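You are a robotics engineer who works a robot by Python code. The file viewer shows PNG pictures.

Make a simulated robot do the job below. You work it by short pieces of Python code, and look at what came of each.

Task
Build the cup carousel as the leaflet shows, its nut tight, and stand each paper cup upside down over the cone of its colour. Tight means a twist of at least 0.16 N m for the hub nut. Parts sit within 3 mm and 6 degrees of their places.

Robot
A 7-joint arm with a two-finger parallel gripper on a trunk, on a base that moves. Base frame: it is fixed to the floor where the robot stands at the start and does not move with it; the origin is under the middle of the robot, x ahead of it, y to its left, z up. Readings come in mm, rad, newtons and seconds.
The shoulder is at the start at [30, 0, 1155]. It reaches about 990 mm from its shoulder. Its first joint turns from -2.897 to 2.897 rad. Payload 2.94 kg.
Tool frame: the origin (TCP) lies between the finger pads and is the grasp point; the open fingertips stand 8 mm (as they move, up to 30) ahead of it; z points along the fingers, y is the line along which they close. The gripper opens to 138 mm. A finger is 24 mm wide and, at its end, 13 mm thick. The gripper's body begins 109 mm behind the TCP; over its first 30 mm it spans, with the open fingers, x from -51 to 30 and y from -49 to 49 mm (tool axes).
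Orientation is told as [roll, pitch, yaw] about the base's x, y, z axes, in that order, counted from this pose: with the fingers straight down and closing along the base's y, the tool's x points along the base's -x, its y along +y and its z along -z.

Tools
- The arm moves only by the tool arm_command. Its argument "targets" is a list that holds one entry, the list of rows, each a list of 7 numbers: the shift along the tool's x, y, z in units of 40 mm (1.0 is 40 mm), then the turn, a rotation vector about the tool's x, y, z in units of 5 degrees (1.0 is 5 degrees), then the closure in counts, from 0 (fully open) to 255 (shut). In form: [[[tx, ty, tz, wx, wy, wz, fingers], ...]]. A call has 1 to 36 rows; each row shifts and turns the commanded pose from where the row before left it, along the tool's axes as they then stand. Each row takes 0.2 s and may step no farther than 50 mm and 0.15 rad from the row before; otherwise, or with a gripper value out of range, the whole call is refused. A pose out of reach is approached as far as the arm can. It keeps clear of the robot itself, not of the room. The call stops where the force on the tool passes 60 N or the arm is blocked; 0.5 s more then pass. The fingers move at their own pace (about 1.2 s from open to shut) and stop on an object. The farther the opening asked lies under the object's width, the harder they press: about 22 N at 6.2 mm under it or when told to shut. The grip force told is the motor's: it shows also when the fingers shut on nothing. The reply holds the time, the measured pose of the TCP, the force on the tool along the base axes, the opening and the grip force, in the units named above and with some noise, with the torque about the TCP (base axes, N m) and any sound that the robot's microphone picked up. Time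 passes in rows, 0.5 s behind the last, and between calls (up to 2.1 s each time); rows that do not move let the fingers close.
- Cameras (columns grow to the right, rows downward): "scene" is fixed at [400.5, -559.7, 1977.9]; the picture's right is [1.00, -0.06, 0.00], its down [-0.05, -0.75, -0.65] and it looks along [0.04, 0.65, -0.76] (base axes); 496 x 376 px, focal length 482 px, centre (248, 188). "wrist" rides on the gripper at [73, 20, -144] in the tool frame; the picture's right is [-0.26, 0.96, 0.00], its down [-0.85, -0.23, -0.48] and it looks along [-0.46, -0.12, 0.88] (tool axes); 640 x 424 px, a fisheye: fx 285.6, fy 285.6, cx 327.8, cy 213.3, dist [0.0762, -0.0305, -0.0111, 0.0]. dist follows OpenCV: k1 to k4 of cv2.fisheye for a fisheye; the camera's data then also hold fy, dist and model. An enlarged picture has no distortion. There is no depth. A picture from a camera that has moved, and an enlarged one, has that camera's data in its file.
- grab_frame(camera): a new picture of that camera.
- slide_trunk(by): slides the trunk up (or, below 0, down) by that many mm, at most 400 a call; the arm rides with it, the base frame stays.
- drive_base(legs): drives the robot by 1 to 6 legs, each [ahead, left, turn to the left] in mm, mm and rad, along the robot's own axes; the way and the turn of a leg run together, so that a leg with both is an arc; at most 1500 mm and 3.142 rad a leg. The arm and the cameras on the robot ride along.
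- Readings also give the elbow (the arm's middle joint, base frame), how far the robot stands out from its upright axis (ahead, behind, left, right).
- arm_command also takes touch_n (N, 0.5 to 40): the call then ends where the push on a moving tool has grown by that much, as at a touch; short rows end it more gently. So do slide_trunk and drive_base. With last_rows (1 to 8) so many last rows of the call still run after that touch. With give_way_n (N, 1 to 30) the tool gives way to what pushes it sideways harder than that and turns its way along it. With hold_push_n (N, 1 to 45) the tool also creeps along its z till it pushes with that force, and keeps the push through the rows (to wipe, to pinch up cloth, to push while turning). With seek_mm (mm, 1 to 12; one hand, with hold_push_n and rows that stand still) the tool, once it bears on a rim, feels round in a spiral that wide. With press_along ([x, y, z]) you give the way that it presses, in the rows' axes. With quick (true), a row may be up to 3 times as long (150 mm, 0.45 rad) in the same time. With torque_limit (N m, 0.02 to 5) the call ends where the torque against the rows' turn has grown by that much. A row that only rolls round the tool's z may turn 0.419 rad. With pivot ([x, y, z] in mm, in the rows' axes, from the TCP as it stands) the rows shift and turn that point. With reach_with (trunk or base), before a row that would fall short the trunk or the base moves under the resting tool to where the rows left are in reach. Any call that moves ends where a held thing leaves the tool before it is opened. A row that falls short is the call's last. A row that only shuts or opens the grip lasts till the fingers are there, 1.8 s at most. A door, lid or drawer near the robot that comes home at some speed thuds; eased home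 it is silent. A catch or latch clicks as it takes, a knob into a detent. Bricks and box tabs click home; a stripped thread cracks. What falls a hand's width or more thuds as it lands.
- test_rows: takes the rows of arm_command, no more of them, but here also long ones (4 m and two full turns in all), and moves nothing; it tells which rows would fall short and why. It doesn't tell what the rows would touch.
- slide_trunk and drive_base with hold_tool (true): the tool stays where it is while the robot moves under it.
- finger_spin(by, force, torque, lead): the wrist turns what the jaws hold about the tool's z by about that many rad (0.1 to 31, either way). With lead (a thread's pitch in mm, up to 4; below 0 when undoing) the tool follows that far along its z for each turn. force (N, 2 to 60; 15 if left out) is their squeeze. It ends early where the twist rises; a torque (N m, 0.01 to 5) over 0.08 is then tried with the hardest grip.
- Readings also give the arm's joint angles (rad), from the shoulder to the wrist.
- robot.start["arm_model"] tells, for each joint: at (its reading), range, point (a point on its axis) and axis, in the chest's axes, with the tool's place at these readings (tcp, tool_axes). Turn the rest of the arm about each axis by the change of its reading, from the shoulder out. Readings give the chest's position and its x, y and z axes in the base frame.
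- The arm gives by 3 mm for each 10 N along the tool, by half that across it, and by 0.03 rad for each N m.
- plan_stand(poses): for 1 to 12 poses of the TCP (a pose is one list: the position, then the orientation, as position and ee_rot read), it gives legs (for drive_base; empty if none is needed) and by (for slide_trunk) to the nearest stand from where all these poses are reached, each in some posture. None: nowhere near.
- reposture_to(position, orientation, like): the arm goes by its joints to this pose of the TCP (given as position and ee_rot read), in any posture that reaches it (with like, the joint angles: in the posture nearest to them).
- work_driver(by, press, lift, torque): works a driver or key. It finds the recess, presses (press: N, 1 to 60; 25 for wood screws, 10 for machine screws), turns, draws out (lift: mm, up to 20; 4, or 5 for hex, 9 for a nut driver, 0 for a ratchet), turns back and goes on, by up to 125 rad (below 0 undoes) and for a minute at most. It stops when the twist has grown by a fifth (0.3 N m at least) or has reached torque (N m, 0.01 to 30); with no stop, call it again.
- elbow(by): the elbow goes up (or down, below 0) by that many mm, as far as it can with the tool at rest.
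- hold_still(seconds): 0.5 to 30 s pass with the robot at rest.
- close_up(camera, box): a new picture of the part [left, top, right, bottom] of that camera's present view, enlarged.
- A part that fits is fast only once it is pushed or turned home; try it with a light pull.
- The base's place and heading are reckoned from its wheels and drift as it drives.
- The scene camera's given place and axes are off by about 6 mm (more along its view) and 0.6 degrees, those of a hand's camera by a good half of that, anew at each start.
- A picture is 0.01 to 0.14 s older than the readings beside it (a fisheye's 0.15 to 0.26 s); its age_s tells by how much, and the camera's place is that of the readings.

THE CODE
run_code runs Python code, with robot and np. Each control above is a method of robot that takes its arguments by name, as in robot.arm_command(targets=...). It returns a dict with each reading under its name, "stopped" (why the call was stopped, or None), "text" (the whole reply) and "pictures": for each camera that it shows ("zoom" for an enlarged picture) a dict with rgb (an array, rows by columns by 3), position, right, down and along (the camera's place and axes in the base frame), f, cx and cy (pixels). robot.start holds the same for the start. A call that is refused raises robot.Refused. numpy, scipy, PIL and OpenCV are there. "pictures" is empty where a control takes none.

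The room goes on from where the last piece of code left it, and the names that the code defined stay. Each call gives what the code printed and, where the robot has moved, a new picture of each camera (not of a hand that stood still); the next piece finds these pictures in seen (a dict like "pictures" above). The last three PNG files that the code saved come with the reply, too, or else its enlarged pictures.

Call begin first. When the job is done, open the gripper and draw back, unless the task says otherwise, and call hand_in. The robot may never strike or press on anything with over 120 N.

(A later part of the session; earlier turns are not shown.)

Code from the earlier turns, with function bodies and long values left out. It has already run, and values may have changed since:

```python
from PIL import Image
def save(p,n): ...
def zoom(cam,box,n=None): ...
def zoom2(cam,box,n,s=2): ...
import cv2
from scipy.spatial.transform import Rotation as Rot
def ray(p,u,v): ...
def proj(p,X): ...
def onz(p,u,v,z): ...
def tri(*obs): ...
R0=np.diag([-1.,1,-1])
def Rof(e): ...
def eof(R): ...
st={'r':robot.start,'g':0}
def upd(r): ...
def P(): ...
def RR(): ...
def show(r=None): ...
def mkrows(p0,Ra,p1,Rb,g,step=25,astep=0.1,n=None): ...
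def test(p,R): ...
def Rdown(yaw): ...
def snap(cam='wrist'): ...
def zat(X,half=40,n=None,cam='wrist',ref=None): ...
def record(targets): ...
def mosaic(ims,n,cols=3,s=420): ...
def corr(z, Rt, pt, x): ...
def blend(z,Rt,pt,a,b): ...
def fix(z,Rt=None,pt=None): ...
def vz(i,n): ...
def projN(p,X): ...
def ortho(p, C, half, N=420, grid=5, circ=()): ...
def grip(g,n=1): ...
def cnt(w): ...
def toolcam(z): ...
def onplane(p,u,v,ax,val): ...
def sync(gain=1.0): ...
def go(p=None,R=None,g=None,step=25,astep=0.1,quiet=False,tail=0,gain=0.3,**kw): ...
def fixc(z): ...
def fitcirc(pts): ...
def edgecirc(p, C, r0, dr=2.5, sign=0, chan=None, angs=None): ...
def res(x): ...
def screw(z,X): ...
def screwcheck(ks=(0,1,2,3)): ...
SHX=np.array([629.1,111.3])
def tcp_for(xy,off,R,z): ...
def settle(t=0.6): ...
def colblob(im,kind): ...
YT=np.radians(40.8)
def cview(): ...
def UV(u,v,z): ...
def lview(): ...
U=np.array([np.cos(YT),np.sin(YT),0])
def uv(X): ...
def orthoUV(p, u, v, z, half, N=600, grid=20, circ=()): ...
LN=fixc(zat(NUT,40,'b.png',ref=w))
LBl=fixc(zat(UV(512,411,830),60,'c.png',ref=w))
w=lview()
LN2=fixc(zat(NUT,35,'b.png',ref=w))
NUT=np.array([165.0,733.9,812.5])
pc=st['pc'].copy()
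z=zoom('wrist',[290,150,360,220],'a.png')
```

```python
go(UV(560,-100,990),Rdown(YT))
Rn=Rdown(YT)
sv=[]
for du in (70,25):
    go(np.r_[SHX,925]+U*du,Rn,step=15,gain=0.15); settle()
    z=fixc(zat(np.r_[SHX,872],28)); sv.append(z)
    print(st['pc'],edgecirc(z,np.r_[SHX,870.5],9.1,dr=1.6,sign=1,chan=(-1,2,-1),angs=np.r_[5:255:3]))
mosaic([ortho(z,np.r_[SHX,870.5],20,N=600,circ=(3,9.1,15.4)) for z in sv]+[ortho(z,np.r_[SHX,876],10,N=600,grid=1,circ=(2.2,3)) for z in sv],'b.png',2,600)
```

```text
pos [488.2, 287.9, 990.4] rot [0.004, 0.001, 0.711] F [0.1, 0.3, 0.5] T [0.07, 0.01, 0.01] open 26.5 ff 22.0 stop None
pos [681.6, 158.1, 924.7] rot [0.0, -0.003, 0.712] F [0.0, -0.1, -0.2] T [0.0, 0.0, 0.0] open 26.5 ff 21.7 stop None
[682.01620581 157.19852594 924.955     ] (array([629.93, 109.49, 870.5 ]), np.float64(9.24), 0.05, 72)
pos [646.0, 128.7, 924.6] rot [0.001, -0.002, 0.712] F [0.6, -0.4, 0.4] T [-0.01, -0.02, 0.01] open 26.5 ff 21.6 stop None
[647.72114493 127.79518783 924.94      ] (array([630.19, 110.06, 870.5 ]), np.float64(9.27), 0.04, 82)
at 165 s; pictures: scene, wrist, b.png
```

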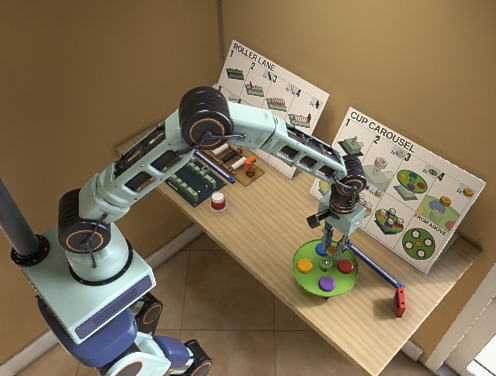

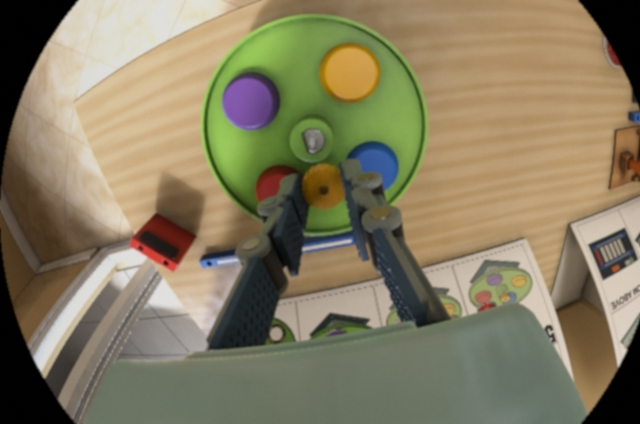

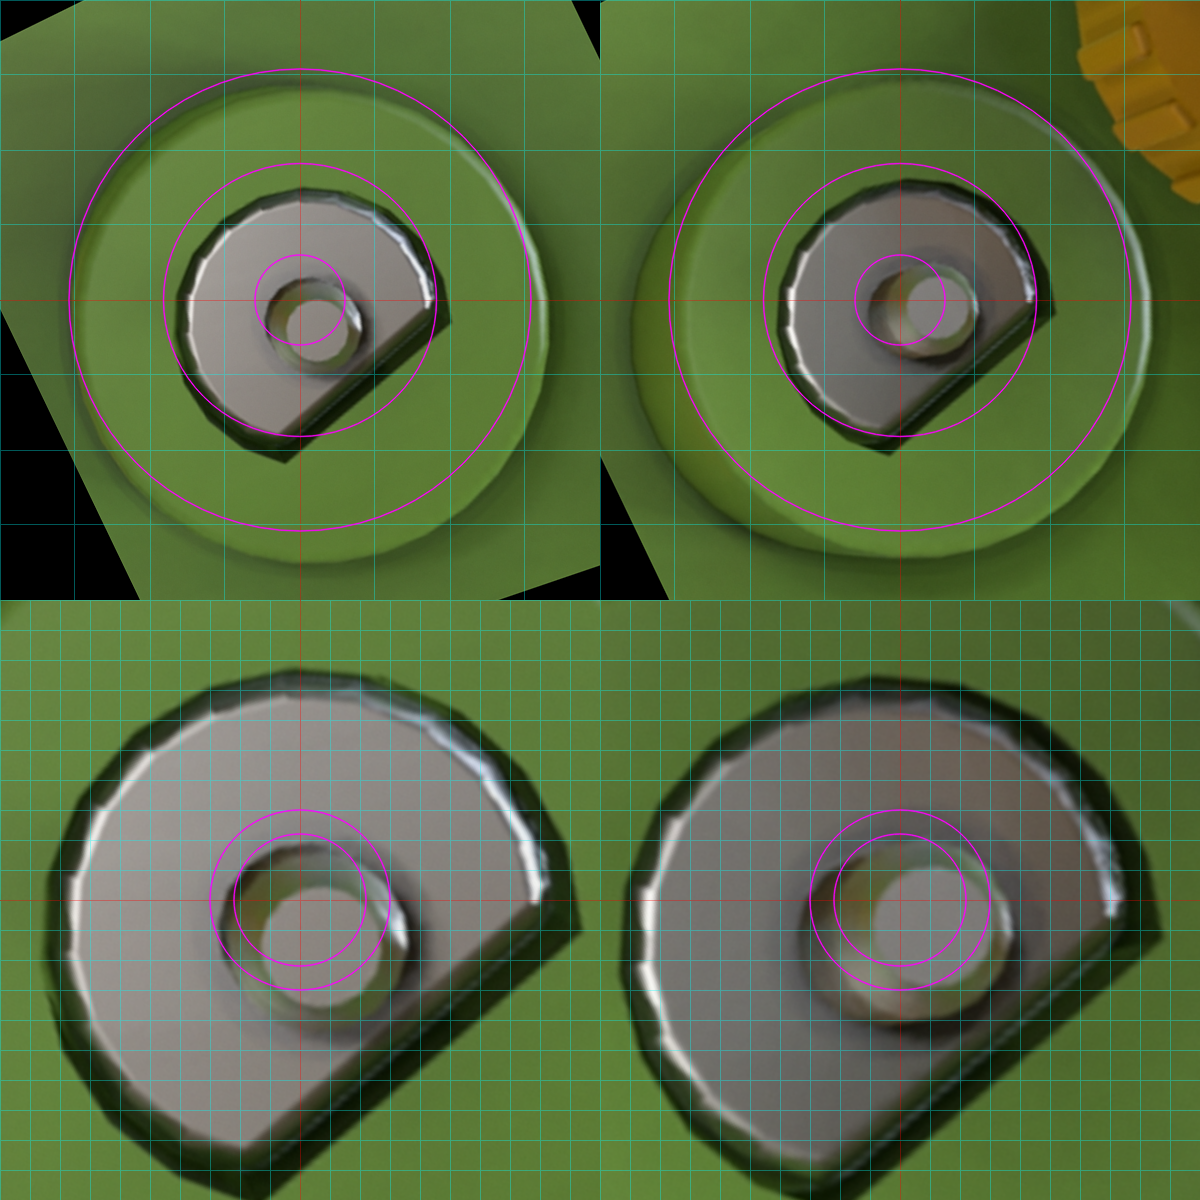

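```python
ST=np.array([629.85,109.9])
pt=tcp_for(ST,(0.1,-0.3),Rn,920); go(pt,Rn,step=8,gain=0)
pt[2]=914; go(pt,Rn,step=3,gain=0); settle()
zoom('wrist',[285,135,365,215],'b.png')
pt[2]=902
r=go(pt,Rn,step=0.5,touch_n=3,gain=0); settle(); show()
zoom('wrist',[285,140,365,220],'a.png')
zoom2('scene',[300,230,355,285],'c.png',1)
```

```text
pos [629.1, 110.6, 920.7] rot [0.001, -0.002, 0.712] F [0.3, 0.2, -0.5] T [0.01, 0.01, -0.01] open 26.5 ff 21.3 stop None
pos [630.5, 110.7, 914.1] rot [0.001, 0.0, 0.712] F [0.2, 0.4, 0.1] T [-0.04, -0.02, -0.03] open 26.5 ff 22.0 stop None
pos [629.7, 110.2, 909.3] rot [0.001, 0.0, 0.712] F [1.0, 1.0, -0.7] T [-0.04, -0.04, 0.0] open 26.5 ff 22.2 stop stopped in row 13: the force on the tool changed by as much as was asked; the commanded pose now lies on the row's line, as far along as the tool got
pos [629.7, 110.2, 909.3] rot [0.001, -0.002, 0.712] F [1.1, 2.8, 0.8] T [-0.09, -0.06, 0.0] open 26.5 ff 22.6 stop None
at 172 s; pictures: scene, wrist, b.png, a.png, c.png
```

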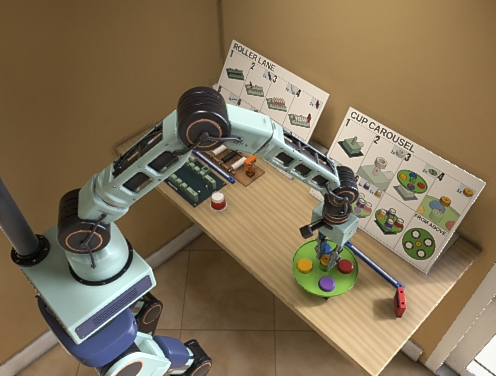

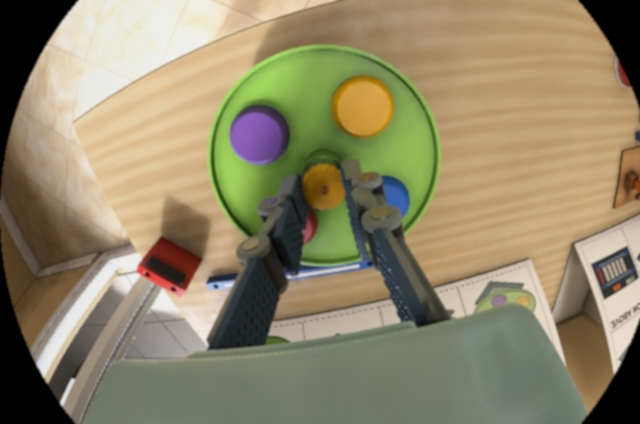

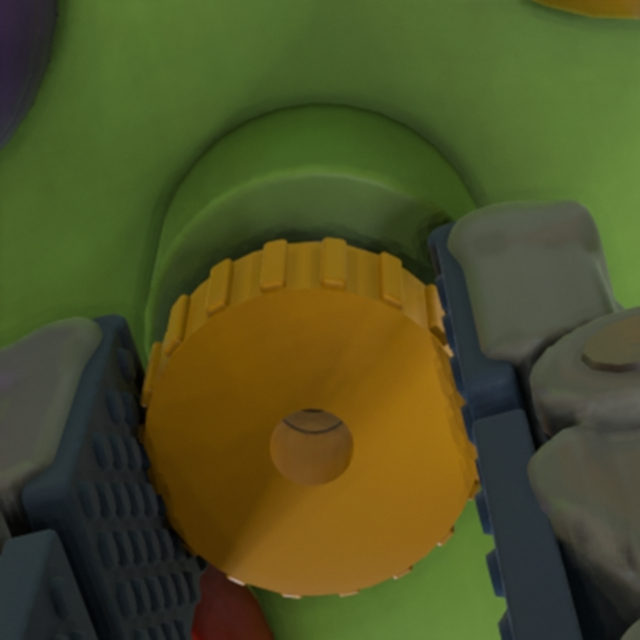

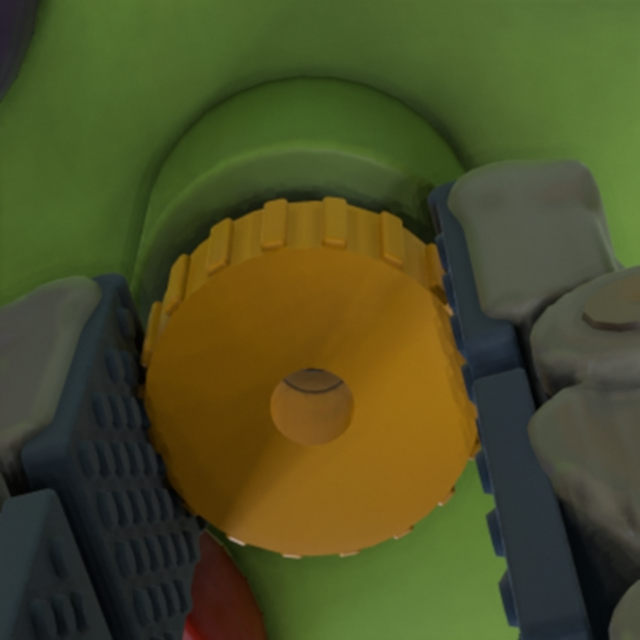

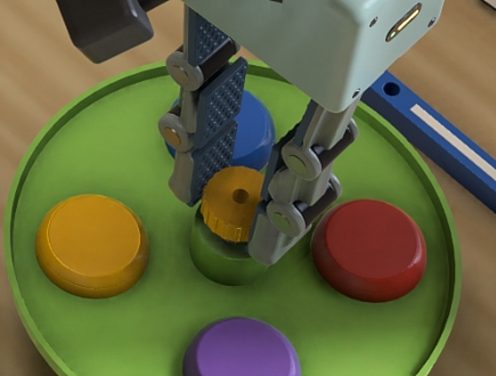

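```python
st['pc']=np.r_[pt[:2],909.0];st['Rc']=Rn
go(st['pc']+[0.15,0.35,0],gain=0); settle(1.0); print(st['r']['mean force'],st['r']["joints allow a turn about the tool's z of"])
rows=[[0,0,0,0,0,0,255]]*3+[[0,0,0,0,0,np.degrees(0.15)/5,255]]*20
r=upd(robot.arm_command(targets=[rows],hold_push_n=4,torque_limit=0.12)); print(r['text']); sync()
zoom('wrist',[285,140,365,220],'a.png')
zoom2('scene',[300,230,355,285],'c.png',1)
```

```text
pos [629.6, 110.2, 909.3] rot [-0.001, -0.002, 0.712] F [0.8, 2.4, 0.3] T [0.0, -0.07, -0.01] open 26.5 ff 22.4 stop None
Traceback (most recent call last):
  File "code41", line 3, in <module>
    go(st['pc']+[0.15,0.35,0],gain=0); settle(1.0); print(st['r']['mean force'],st['r']["joints allow a turn about the tool's z of"])
                                                                                ~~~~~~~^^^^^^^^^^^^^^^^^^^^^^^^^^^^^^^^^^^^^^^^^^^^^
KeyError: "joints allow a turn about the tool's z of"
at 173 s; pictures: scene, wrist
```

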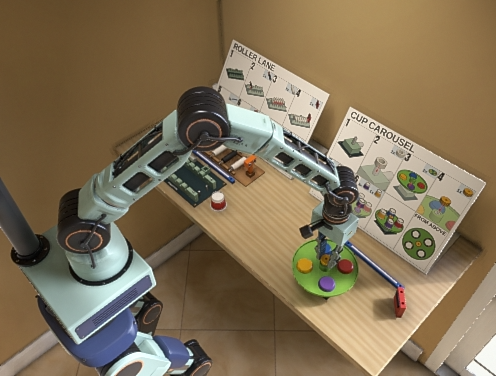

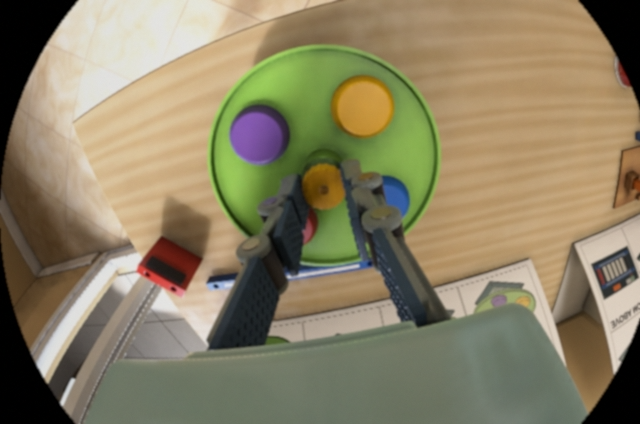

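```python
print(st['r']['mean force'],st['r']['joint angles'])
rows=[[0,0,0,0,0,0,255]]*3+[[0,0,0,0,0,float(np.degrees(0.15)/5),255]]*20
r=upd(robot.arm_command(targets=[rows],hold_push_n=4,torque_limit=0.12)); print(r['text']); sync()
zoom('wrist',[285,140,365,220],'a.png')
zoom2('scene',[300,230,355,285],'c.png',1)
```

```text
[0.2, 2.81, -0.03] [0.56, 0.763, -0.113, 1.55, 0.108, 0.836, -0.728]
t: 178.1
position: [629.3, 109.9, 908.8]
ee_rot: [0.001, 0.003, -2.291]
wrist_force: [0.0, 0.4, 3.7]
ft_torque: [-0.03, 0.01, 0.05]
opening: 26.5
finger_force: 22.0
joint angles: [0.14, 0.909, -0.763, 1.555, 0.723, 0.974, 1.861]
elbow: [344.2, 216.9, 1355.1]
joints allow a turn about the tool's z of: [1.396, -5.934]
trunk travel left (down, up): [-375.0, 79.0]
robot x, y, heading: [51.9, 57.9, 0.701]
stands out: [573.0, 283.0, 301.0, 381.0]
chest position: [52.0, 59.5, 1154.2]
chest axes: [[0.766, 0.6429, 0.0003], [-0.6429, 0.766, -0.0003], [-0.0004, 0.0001, 1.0]]
at 178 s; pictures: scene, wrist, a.png, c.png
```

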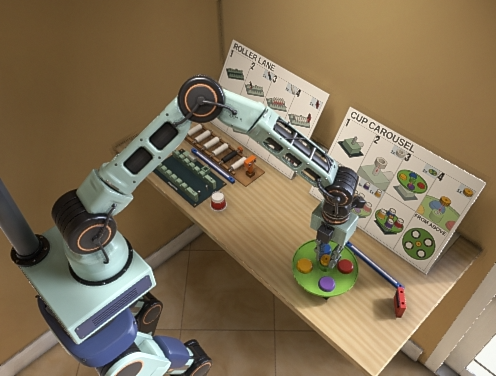

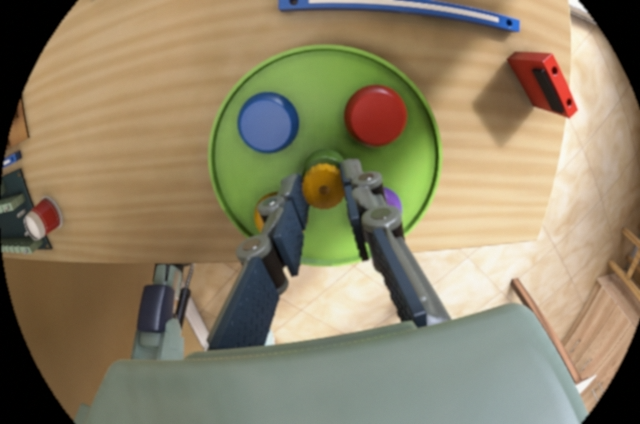

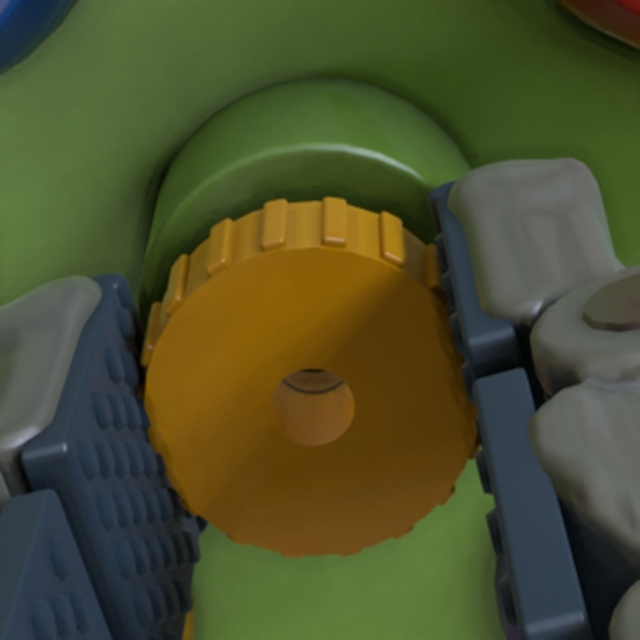

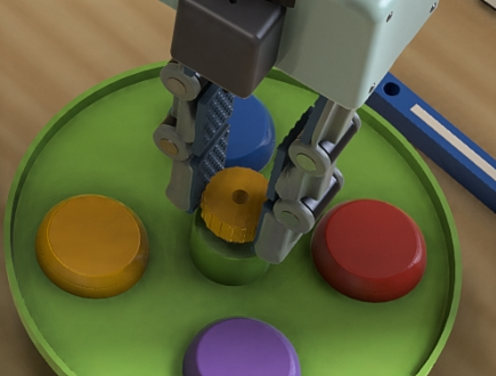

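```python
def rel(t=(0,0,0),w=(0,0,0),n=1,g=None,tail=0,**kw):
    if g is not None: st['g']=g
    row=[float(x) for x in list(np.array(t)/40/n)+list(np.degrees(w)/5/n)]+[st['g']]
    r=upd(robot.arm_command(targets=[[row]*n+[[0,0,0,0,0,0,st['g']]]*tail],**kw)); 
    R=st['Rc']
    for i in range(n):
        st['pc']=st['pc']+R@(np.array(t)/n); R=R@Rot.from_rotvec(np.array(w,float)/n).as_matrix()
    st['Rc']=R
    if r['stopped']: sync()
    return r
for i in range(3):
    r=rel((0,0,-0.7),tail=3); print(r['position'],r.get('mean force'),r['stopped'])
    if r['mean force'][2]<-2: break
```

```text
[629.3, 109.9, 908.8] [0.58, 1.01, 2.78] None
[629.4, 109.9, 908.8] [-2.01, 1.06, 0.67] None
[629.4, 109.8, 908.8] [-2.31, 0.67, -2.13] None
at 181 s; pictures: scene, wrist
```

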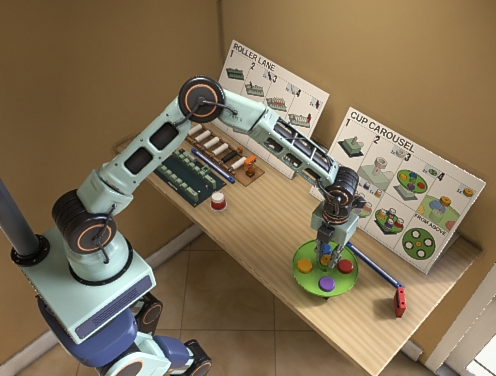

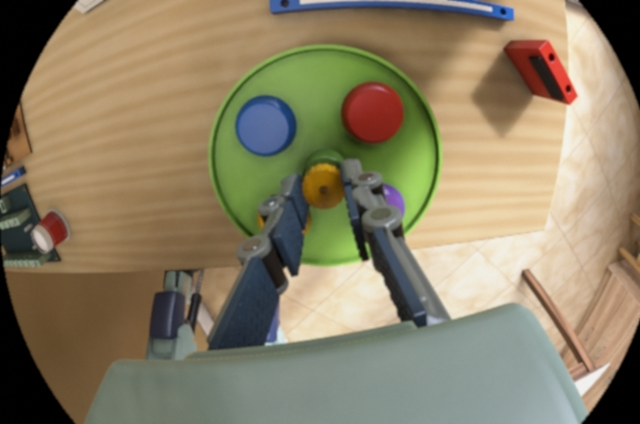

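```python
r=rel((0,0,0.7),tail=2); print(r['mean force'])
r=upd(robot.finger_spin(by=14,force=15,torque=0.22,lead=1.0)); print(r['text']); sync(); settle()
zoom('wrist',[285,140,365,220],'a.png')
zoom2('scene',[300,230,355,285],'c.png',1)
```

```text
[-0.55, 1.96, -0.35]
t: 233.8
position: [629.2, 111.9, 907.1]
ee_rot: [0.004, 0.004, -0.585]
wrist_force: [0.8, -0.5, -0.4]
mean force: [-0.2, -0.16, 0.15]
ft_torque: [0.0, 0.01, -0.01]
opening: 40.4
finger_force: 0.0
joint angles: [0.452, 0.782, -0.274, 1.55, 0.265, 0.848, 0.456]
elbow: [346.5, 135.5, 1385.4]
trunk travel left (down, up): [-375.0, 79.0]
robot x, y, heading: [51.9, 57.9, 0.701]
stands out: [529.0, 283.0, 301.0, 384.0]
chest position: [52.3, 59.4, 1154.2]
chest axes: [[0.766, 0.6429, 0.0], [-0.6429, 0.766, 0.0], [0.0, 0.0, 1.0]]
fingers rolled: 13.998
strokes: 6
at 234 s; pictures: scene, wrist, a.png, c.png
```

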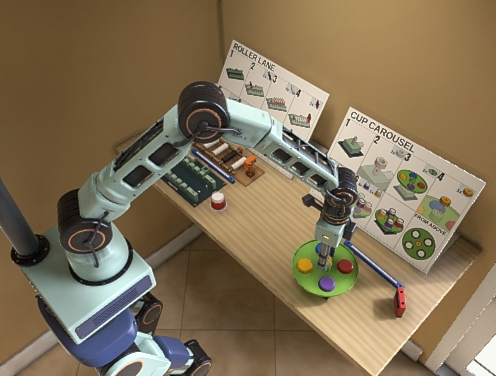

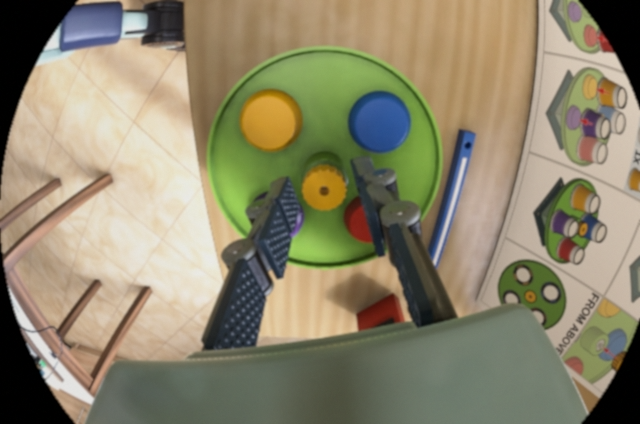

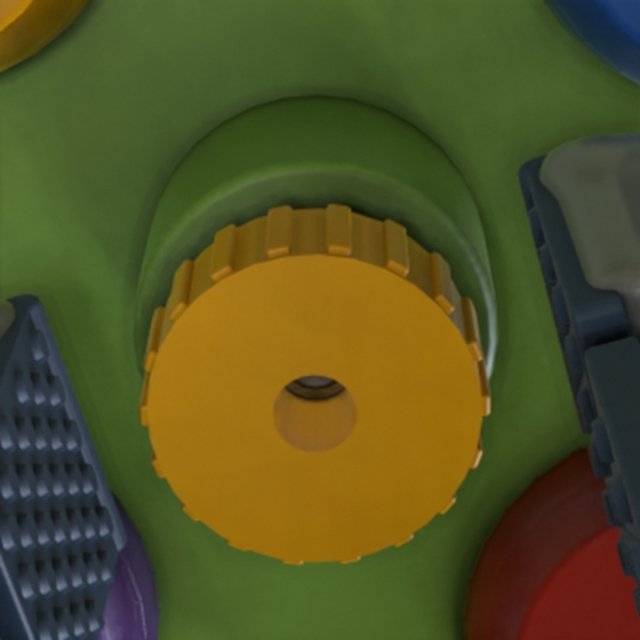

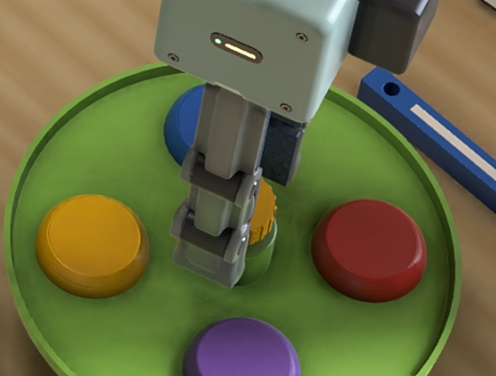

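```python
r=upd(robot.finger_spin(by=22,force=15,torque=0.22,lead=1.0)); print(r['text']); sync(); settle()
zoom('wrist',[285,140,365,220],'a.png')
zoom2('scene',[300,230,355,285],'c.png',1)
```

```text
t: 266.4
position: [629.2, 110.9, 904.1]
ee_rot: [0.003, 0.015, -1.307]
wrist_force: [0.0, 0.7, 0.5]
mean force: [-0.09, 0.14, -0.03]
ft_torque: [-0.01, 0.0, 0.02]
opening: 40.4
finger_force: 0.0
joint angles: [0.358, 0.81, -0.421, 1.553, 0.417, 0.869, 1.068]
elbow: [348.3, 160.6, 1377.8]
trunk travel left (down, up): [-375.0, 79.0]
robot x, y, heading: [51.9, 57.9, 0.701]
stands out: [545.0, 283.0, 301.0, 386.0]
chest position: [52.3, 59.4, 1154.2]
chest axes: [[0.766, 0.6429, 0.0], [-0.6429, 0.766, 0.0], [0.0, 0.0, 1.0]]
fingers rolled: 7.61
strokes: 5
stopped: the twist at the wrist rose to the torque asked for
at 267 s; pictures: scene, wrist, a.png, c.png
```

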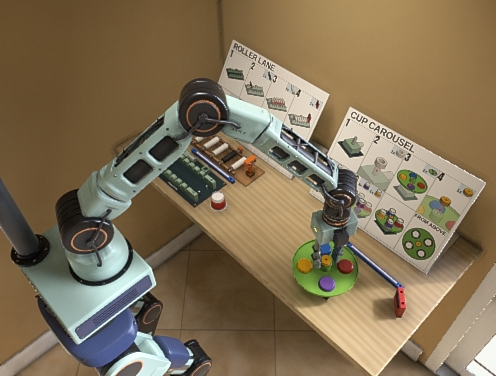

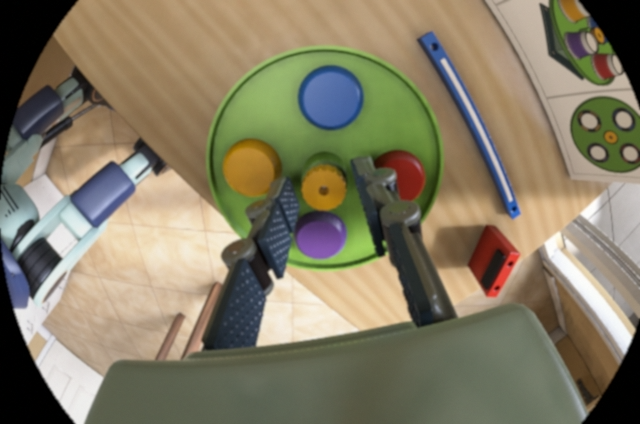

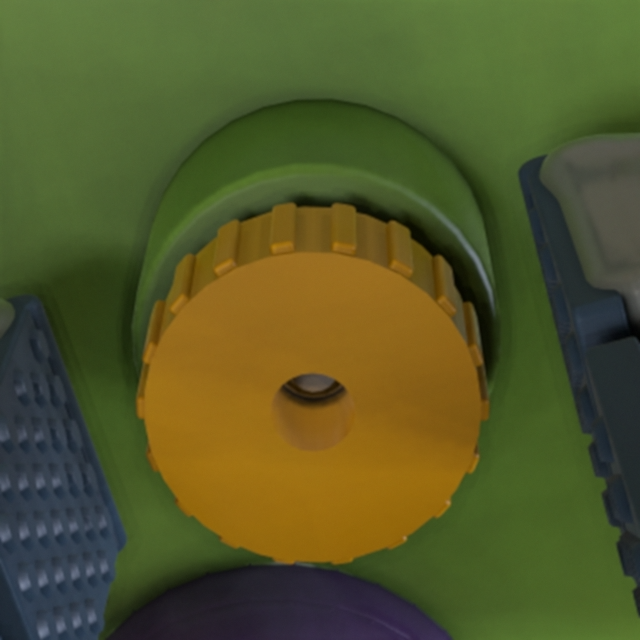

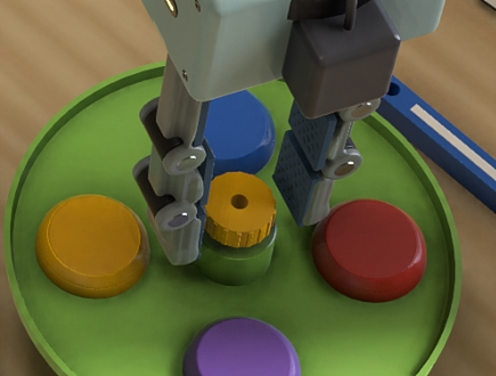

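```python
z=zoom('wrist',[290,150,360,220])
for h in (18,20,22): print(edgecirc(toolcam(z),[0,0,h],13.8,dr=1,sign=-1,chan=(1,-1,0),angs=np.r_[100:260:3]))
def meanT(n=6):
    T=[];F=[]
    for i in range(n):
        settle(0.5); T.append(st['r']['ft_torque']);F.append(st['r']['mean force'])
    return np.mean(T,0).round(3),np.mean(F,0).round(1)
print('free',meanT())
rel((0,0,-1.0),g=cnt(40))
grip(255); show(); print('gripped',meanT())
for i in range(8):
    r=rel(w=(0,0,0.006)); T,F=meanT(4); print(i,st['r']['ee_rot'],st['r']['opening'],T,F)
    if T[2]>0.2: break
```

```text
(array([ 0.93,  0.03, 18.  ]), np.float64(13.7), 0.19, 54)
(array([ 0.02, -0.22, 20.  ]), np.float64(13.84), 0.2, 54)
(array([-0.81, -0.44, 22.  ]), np.float64(14.04), 0.19, 54)
free (array([ 0.005,  0.008, -0.015]), array([ 0.1,  0.1, -0. ]))
pos [629.3, 110.8, 904.5] rot [0.003, 0.015, -1.307] F [0.8, 0.5, -0.9] T [-0.04, -0.03, 0.02] open 26.0 ff 22.1 stop None
gripped (array([ 0.013, -0.013, -0.03 ]), array([-0.1, -0. ,  0.1]))
0 [0.002, 0.015, -1.317] 26.0 [0.005 0.028 0.078] [0.1 0.  0.1]
1 [0.002, 0.015, -1.317] 26.0 [-0.03   0.065  0.038] [-0.1  0.1 -0. ]
2 [0.0, 0.012, -1.322] 26.0 [-0.03  0.01  0.16] [0.1 0.1 0.2]
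3 [0.003, 0.014, -1.327] 26.0 [0.028 0.    0.22 ] [-0.  -0.2  0.2]
at 284 s; pictures: scene, wrist, 327_zoom.png
```

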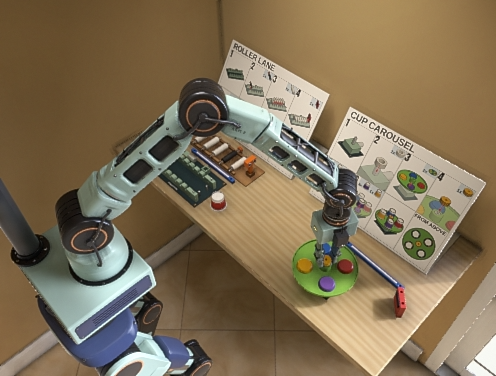

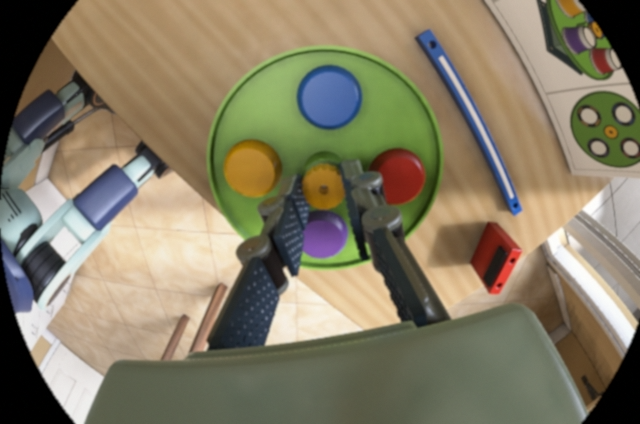

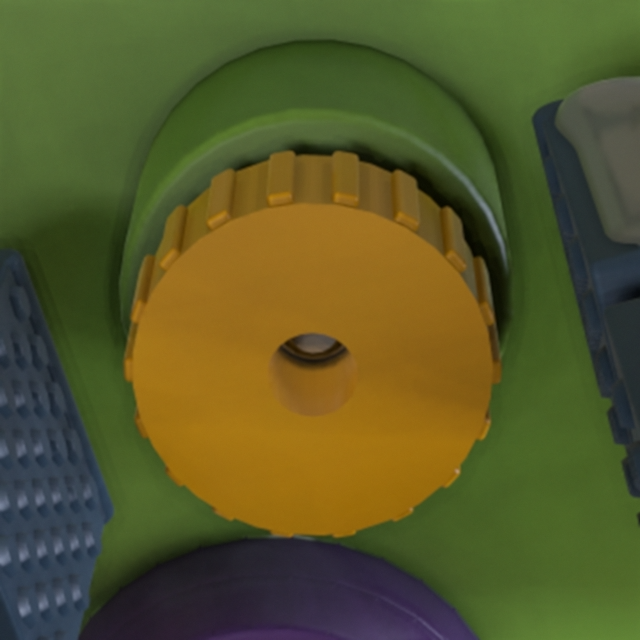

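```python
rel(w=(0,0,-0.012)); grip(cnt(44)); sync()
go(st['pc']+[0,0,50],step=10,gain=0.4)
go([600,90,980],Rdown(YT),g=cnt(100))
def Rtilt(yaw,pitch,roll=0.):
    # pitch>0: fingers lean forward (toward the yaw direction)
    return Rot.from_euler('z',yaw).as_matrix()@Rot.from_euler('y',-pitch).as_matrix()@Rot.from_euler('x',roll).as_matrix()@R0
Rl=Rtilt(YT-0.5,0.75); pl=np.r_[SHX,935]-Rot.from_euler('z',YT-0.5).apply([120,0,0])
print(Rl[:,2],pl,test(pl,Rl))
go(pl,Rl); settle()
z=fixc(zat(np.r_[SHX,868],30,'a.png')); print(z['position'])
z2=fixc(zat(np.r_[SHX,850],110,'b.png'))
```

```text
pos [631.0, 110.9, 954.2] rot [0.003, 0.014, -1.326] F [0.1, 0.4, -1.0] T [-0.01, -0.01, 0.02] open 43.7 ff 0.1 stop None
pos [598.7, 89.3, 980.6] rot [0.001, 0.0, 0.719] F [0.1, -0.5, 0.4] T [0.0, -0.01, -0.01] open 100.1 ff 0.0 stop None
[ 0.66636472  0.14349025 -0.73168887] [511.78893777  86.03906816 935.        ] would fall short: row 6 (row 6: joint 4 at its end (1 is at the shoulder); short by 6.0 mm and 0.052 rad; the last pose is in reach with the trunk moved by -100.0 mm; with reach_with the robot looks for a place from which the rows are in reach)
pos [517.8, 86.8, 938.8] rot [-0.013, -0.713, 0.25] F [0.5, -0.1, 0.0] T [-0.01, 0.02, -0.01] open 100.1 ff 0.0 stop None
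FAR from aim [6.  0.8 3.8]
[ 368.34564682   71.3481821  1001.3301267 ]
at 293 s; pictures: scene, wrist, a.png, b.png
```

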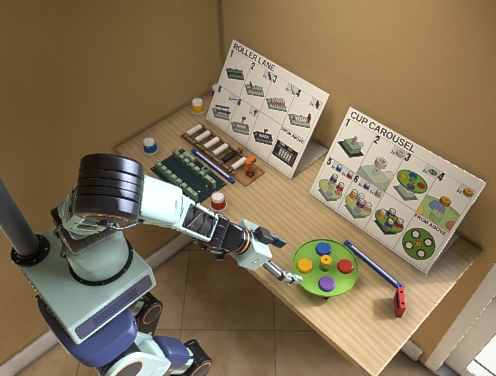

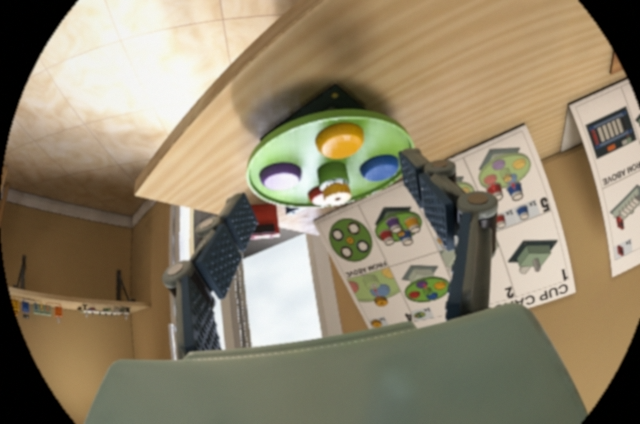

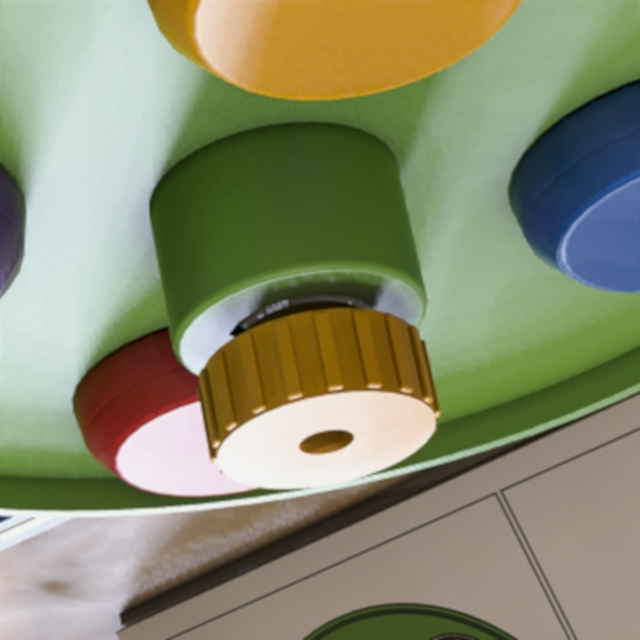

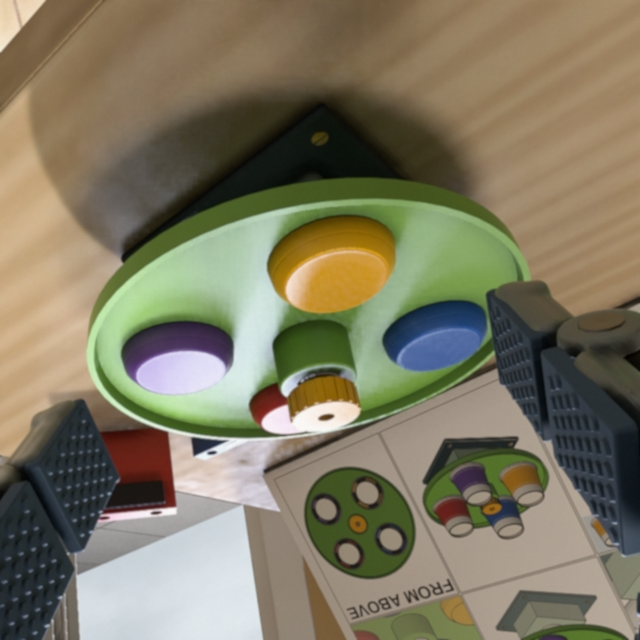

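```python
go(UV(540,-220,990),Rtilt(YT-0.8,0.3))
Rl=Rtilt(YT-np.pi/2+0.25,1.2); d=Rl[:,2].copy(); d[2]=0; d/=np.linalg.norm(d); pl=np.r_[SHX,925]-d*110
print(uv(pl),test(pl+[0,0,50],Rl),test(pl,Rl))
```

```text
pos [550.2, 185.6, 990.1] rot [0.0, -0.299, -0.09] F [-0.2, -0.4, -0.1] T [0.0, 0.01, -0.03] open 100.1 ff 0.0 stop None
[ 521.7 -220.2  925. ] every row is in reach every row is in reach
at 296 s; pictures: scene, wrist
```

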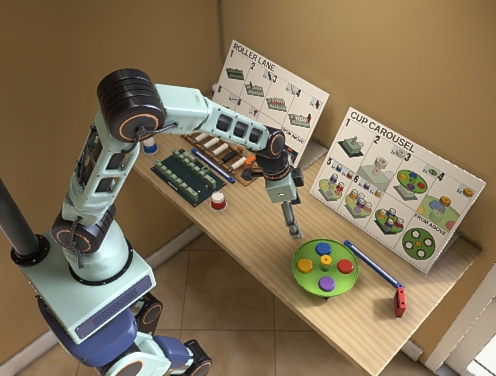

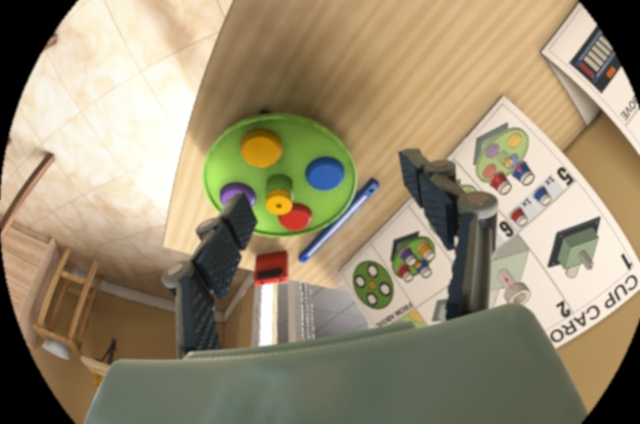

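```python
go(pl+[0,0,60],Rl); print(st['r']['elbow'],st['r']['joint angles'])
go(pl,Rl,step=12); settle()
z=fixc(zat(np.r_[SHX,872],25)); print(z['position'])
def upright(p,C,halfw,halfh,N=900,grid=0):
    # vertical plane through C, facing the camera
    C=np.array(C,float); d=C-np.array(p['position']); d[2]=0; d/=np.linalg.norm(d); rgt=np.array([d[1],-d[0],0])
    s=2*halfw/N; M=int(2*halfh/s)
    xs=(np.arange(N)+.5)*s-halfw; zs=halfh-(np.arange(M)+.5)*s
    X=C+xs[None,:,None]*rgt+zs[:,None,None]*np.array([0,0,1.])
    q=(projN(p,X)-.5).astype(np.float32)
    im=cv2.remap(np.asarray(p['rgb']).astype(np.uint8),q[...,0],q[...,1],cv2.INTER_CUBIC)
    if grid:
        for k in np.arange(-int(halfh/grid),int(halfh/grid)+1):
            y=int(M/2-k*grid/s); cv2.line(im,(0,y),(40,y),(255,0,0),1); cv2.putText(im,'%.0f'%(C[2]+k*grid),(42,y+4),0,.4,(255,0,0),1)
    return im
Image.fromarray(upright(z,np.r_[SHX,870],25,22,grid=2)).save('a.png')
z2=fixc(zat(np.r_[SHX,850],90))
Image.fromarray(upright(z2,np.r_[SHX,845],95,55,grid=10)).save('b.png')
```

```text
pos [537.6, 173.3, 985.9] rot [0.01, -1.198, -0.619] F [-0.7, 0.0, 0.4] T [-0.01, 0.01, 0.0] open 100.1 ff 0.1 stop None
[285.2, 211.5, 1417.0] [0.164, 0.667, 0.244, 2.29, 1.393, -1.302, -0.234]
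pos [537.9, 174.2, 923.6] rot [0.006, -1.197, -0.612] F [0.2, 0.6, 0.2] T [0.0, 0.02, 0.0] open 100.1 ff 0.0 stop None
[418.45606457 283.22395179 910.60096734]
at 300 s; pictures: scene, wrist, a.png, b.png
```

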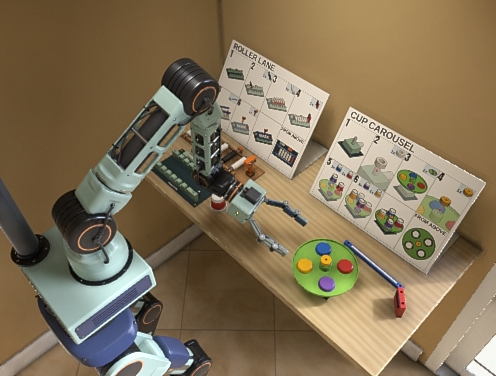

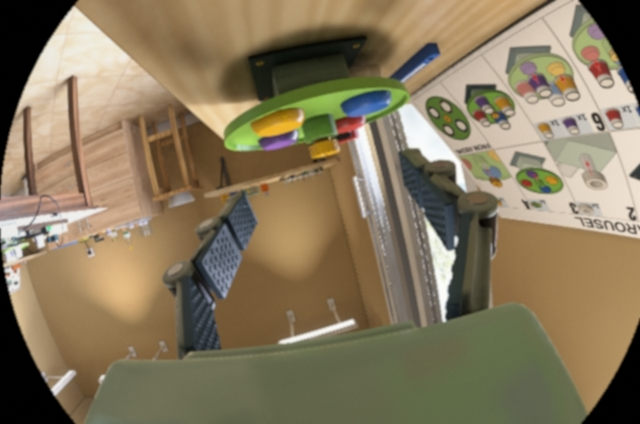

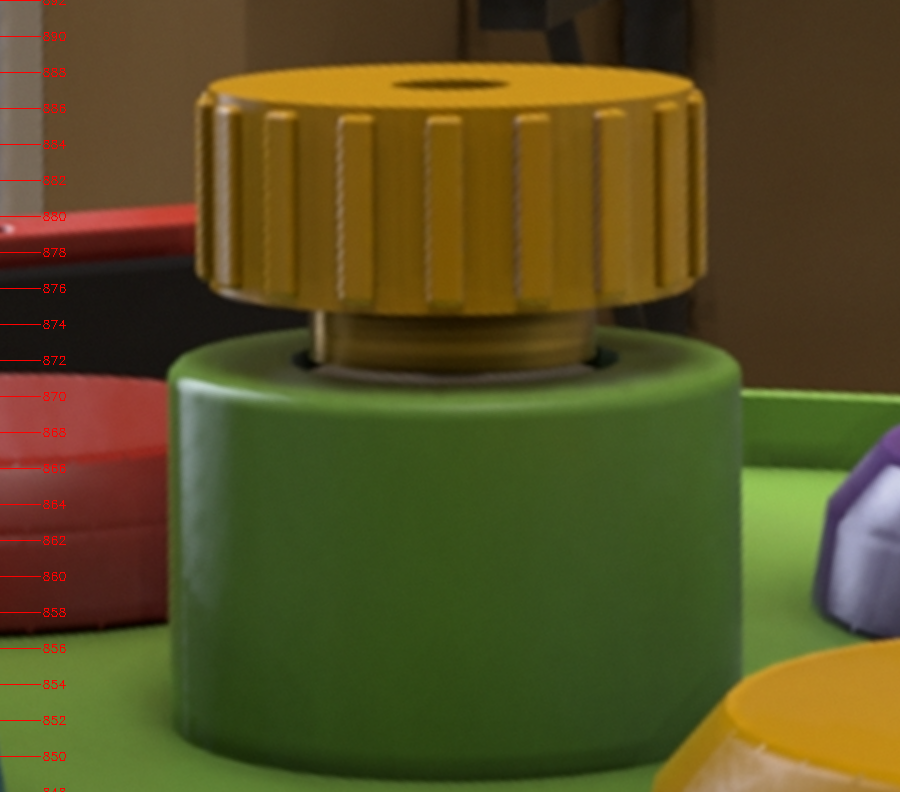

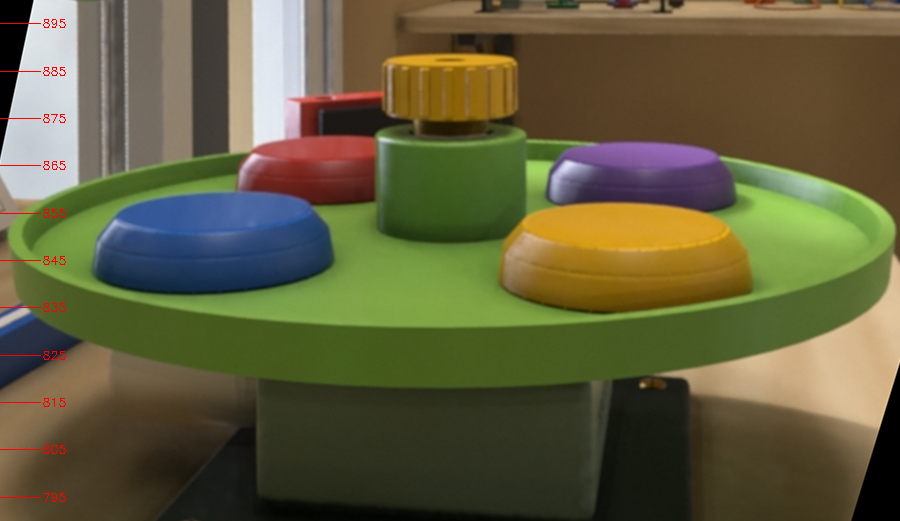

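```python
go(pl+[0,0,70],Rl,step=15)
go(UV(540,-180,1000),Rtilt(YT-0.5,0.2))
go(UV(540,100,1000),Rdown(YT),g=cnt(62))
RC=UV(505,55,845)
bv=[];rv=[]
settle(); w=fixc(snap()); rv.append(fixc(zat(RC,45,ref=w)))
go(UV(560,390,950),Rdown(YT)); w=lview(); BC=UV(513,412,845); bv.append(fixc(zat(BC-[0,0,20],55,ref=w)))
go(UV(470,385,915),Rdown(YT),step=15); w=lview(); bv.append(fixc(zat(BC-[0,0,20],55,ref=w)))
for z_ in (843,846,849):
    print([edgecirc(b,np.r_[BC[:2],z_],18,dr=2.5,sign=-1)[:3] for b in bv+[LBl]])
mosaic([orthoUV(b,513,412,zz,35,N=600,grid=5,circ=(18,25.5)) for zz in (846,801) for b in bv],'a.png',2,600)
```

```text
pos [539.2, 175.1, 993.2] rot [0.006, -1.194, -0.61] F [-0.3, 0.3, 0.2] T [0.03, -0.05, 0.05] open 100.1 ff 0.0 stop None
pos [525.5, 215.9, 998.3] rot [-0.001, -0.201, 0.207] F [-0.3, 0.2, 1.0] T [0.0, -0.02, 0.02] open 100.1 ff 0.0 stop None
pos [344.5, 429.8, 999.6] rot [-0.006, -0.001, 0.712] F [0.6, -0.6, -0.9] T [0.01, 0.02, 0.0] open 61.8 ff 0.1 stop None
pos [168.2, 661.1, 949.0] rot [-0.006, 0.001, 0.71] F [0.8, -0.3, 0.6] T [0.06, 0.02, 0.01] open 61.8 ff 0.2 stop None
pos [103.8, 598.1, 913.2] rot [-0.004, -0.004, 0.709] F [-1.1, -0.7, 0.1] T [0.01, 0.02, -0.01] open 61.8 ff 0.1 stop None
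[(array([118.53, 647.32, 843.  ]), np.float64(19.12), 0.05), (array([119.49, 647.23, 843.  ]), np.float64(16.72), 0.87), (array([119.18, 647.15, 843.  ]), np.float64(17.95), 0.55)]
[(array([118.32, 647.11, 846.  ]), np.float64(18.88), 0.05), (array([119.36, 648.37, 846.  ]), np.float64(16.33), 0.61), (array([119.89, 647.49, 846.  ]), np.float64(17.95), 0.05)]
[(array([118.11, 646.9 , 849.  ]), np.float64(18.65), 0.05), (array([119.73, 646.65, 849.  ]), np.float64(17.2), 0.89), (array([119.9 , 647.92, 849.  ]), np.float64(17.74), 0.05)]
at 314 s; pictures: scene, wrist, a.png
```

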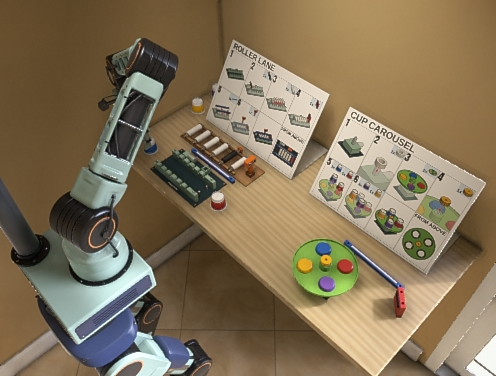

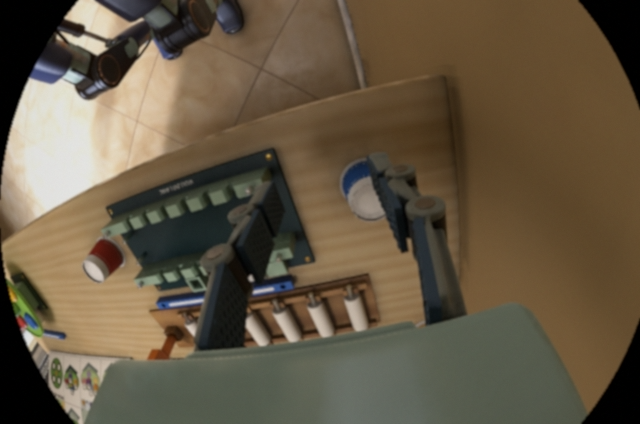

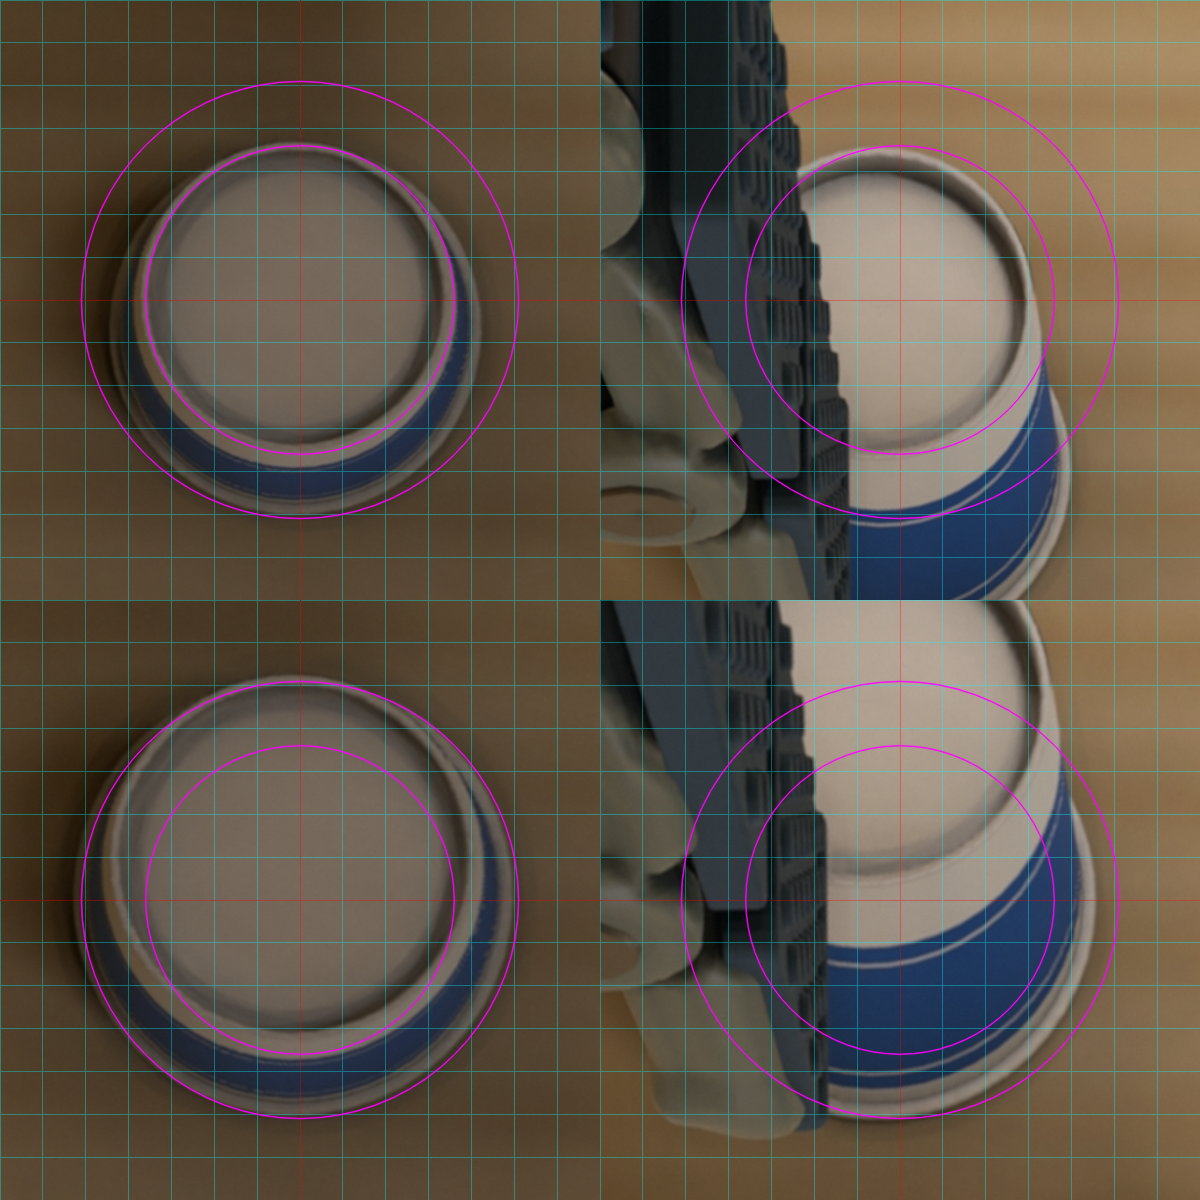

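```python
BC=UV(513,413.5,846)
go([BC[0],BC[1],895],Rdown(YT),step=12,gain=0.2)
go([BC[0],BC[1],857],Rdown(YT),step=3,touch_n=2,gain=0.1); settle()
z=zoom('wrist',[265,125,385,245],'a.png')
h=st['pc'][2]-846
for hh in (h-2,h,h+2): print(edgecirc(toolcam(z),[0,0,hh],18,dr=2,sign=-1,angs=np.r_[100:260:3]))
Image.fromarray(ortho(toolcam(z),[0,0,h],35,N=600,circ=(18,))).save('b.png')
```

```text
pos [118.1, 647.6, 893.6] rot [-0.007, 0.002, 0.709] F [0.4, 0.8, 0.8] T [0.01, 0.01, 0.0] open 61.8 ff 0.1 stop None
pos [118.6, 648.2, 855.0] rot [-0.005, 0.0, 0.709] F [0.1, -0.6, -0.8] T [0.01, 0.0, 0.02] open 61.8 ff 0.1 stop None
(array([ 0.24, -0.22,  8.8 ]), np.float64(17.18), 0.95, 54)
(array([ 0.78, -1.26, 10.8 ]), np.float64(17.9), 0.03, 42)
(array([-3.32,  0.44, 12.8 ]), np.float64(14.79), 0.56, 49)
at 319 s; pictures: scene, wrist, a.png, b.png
```

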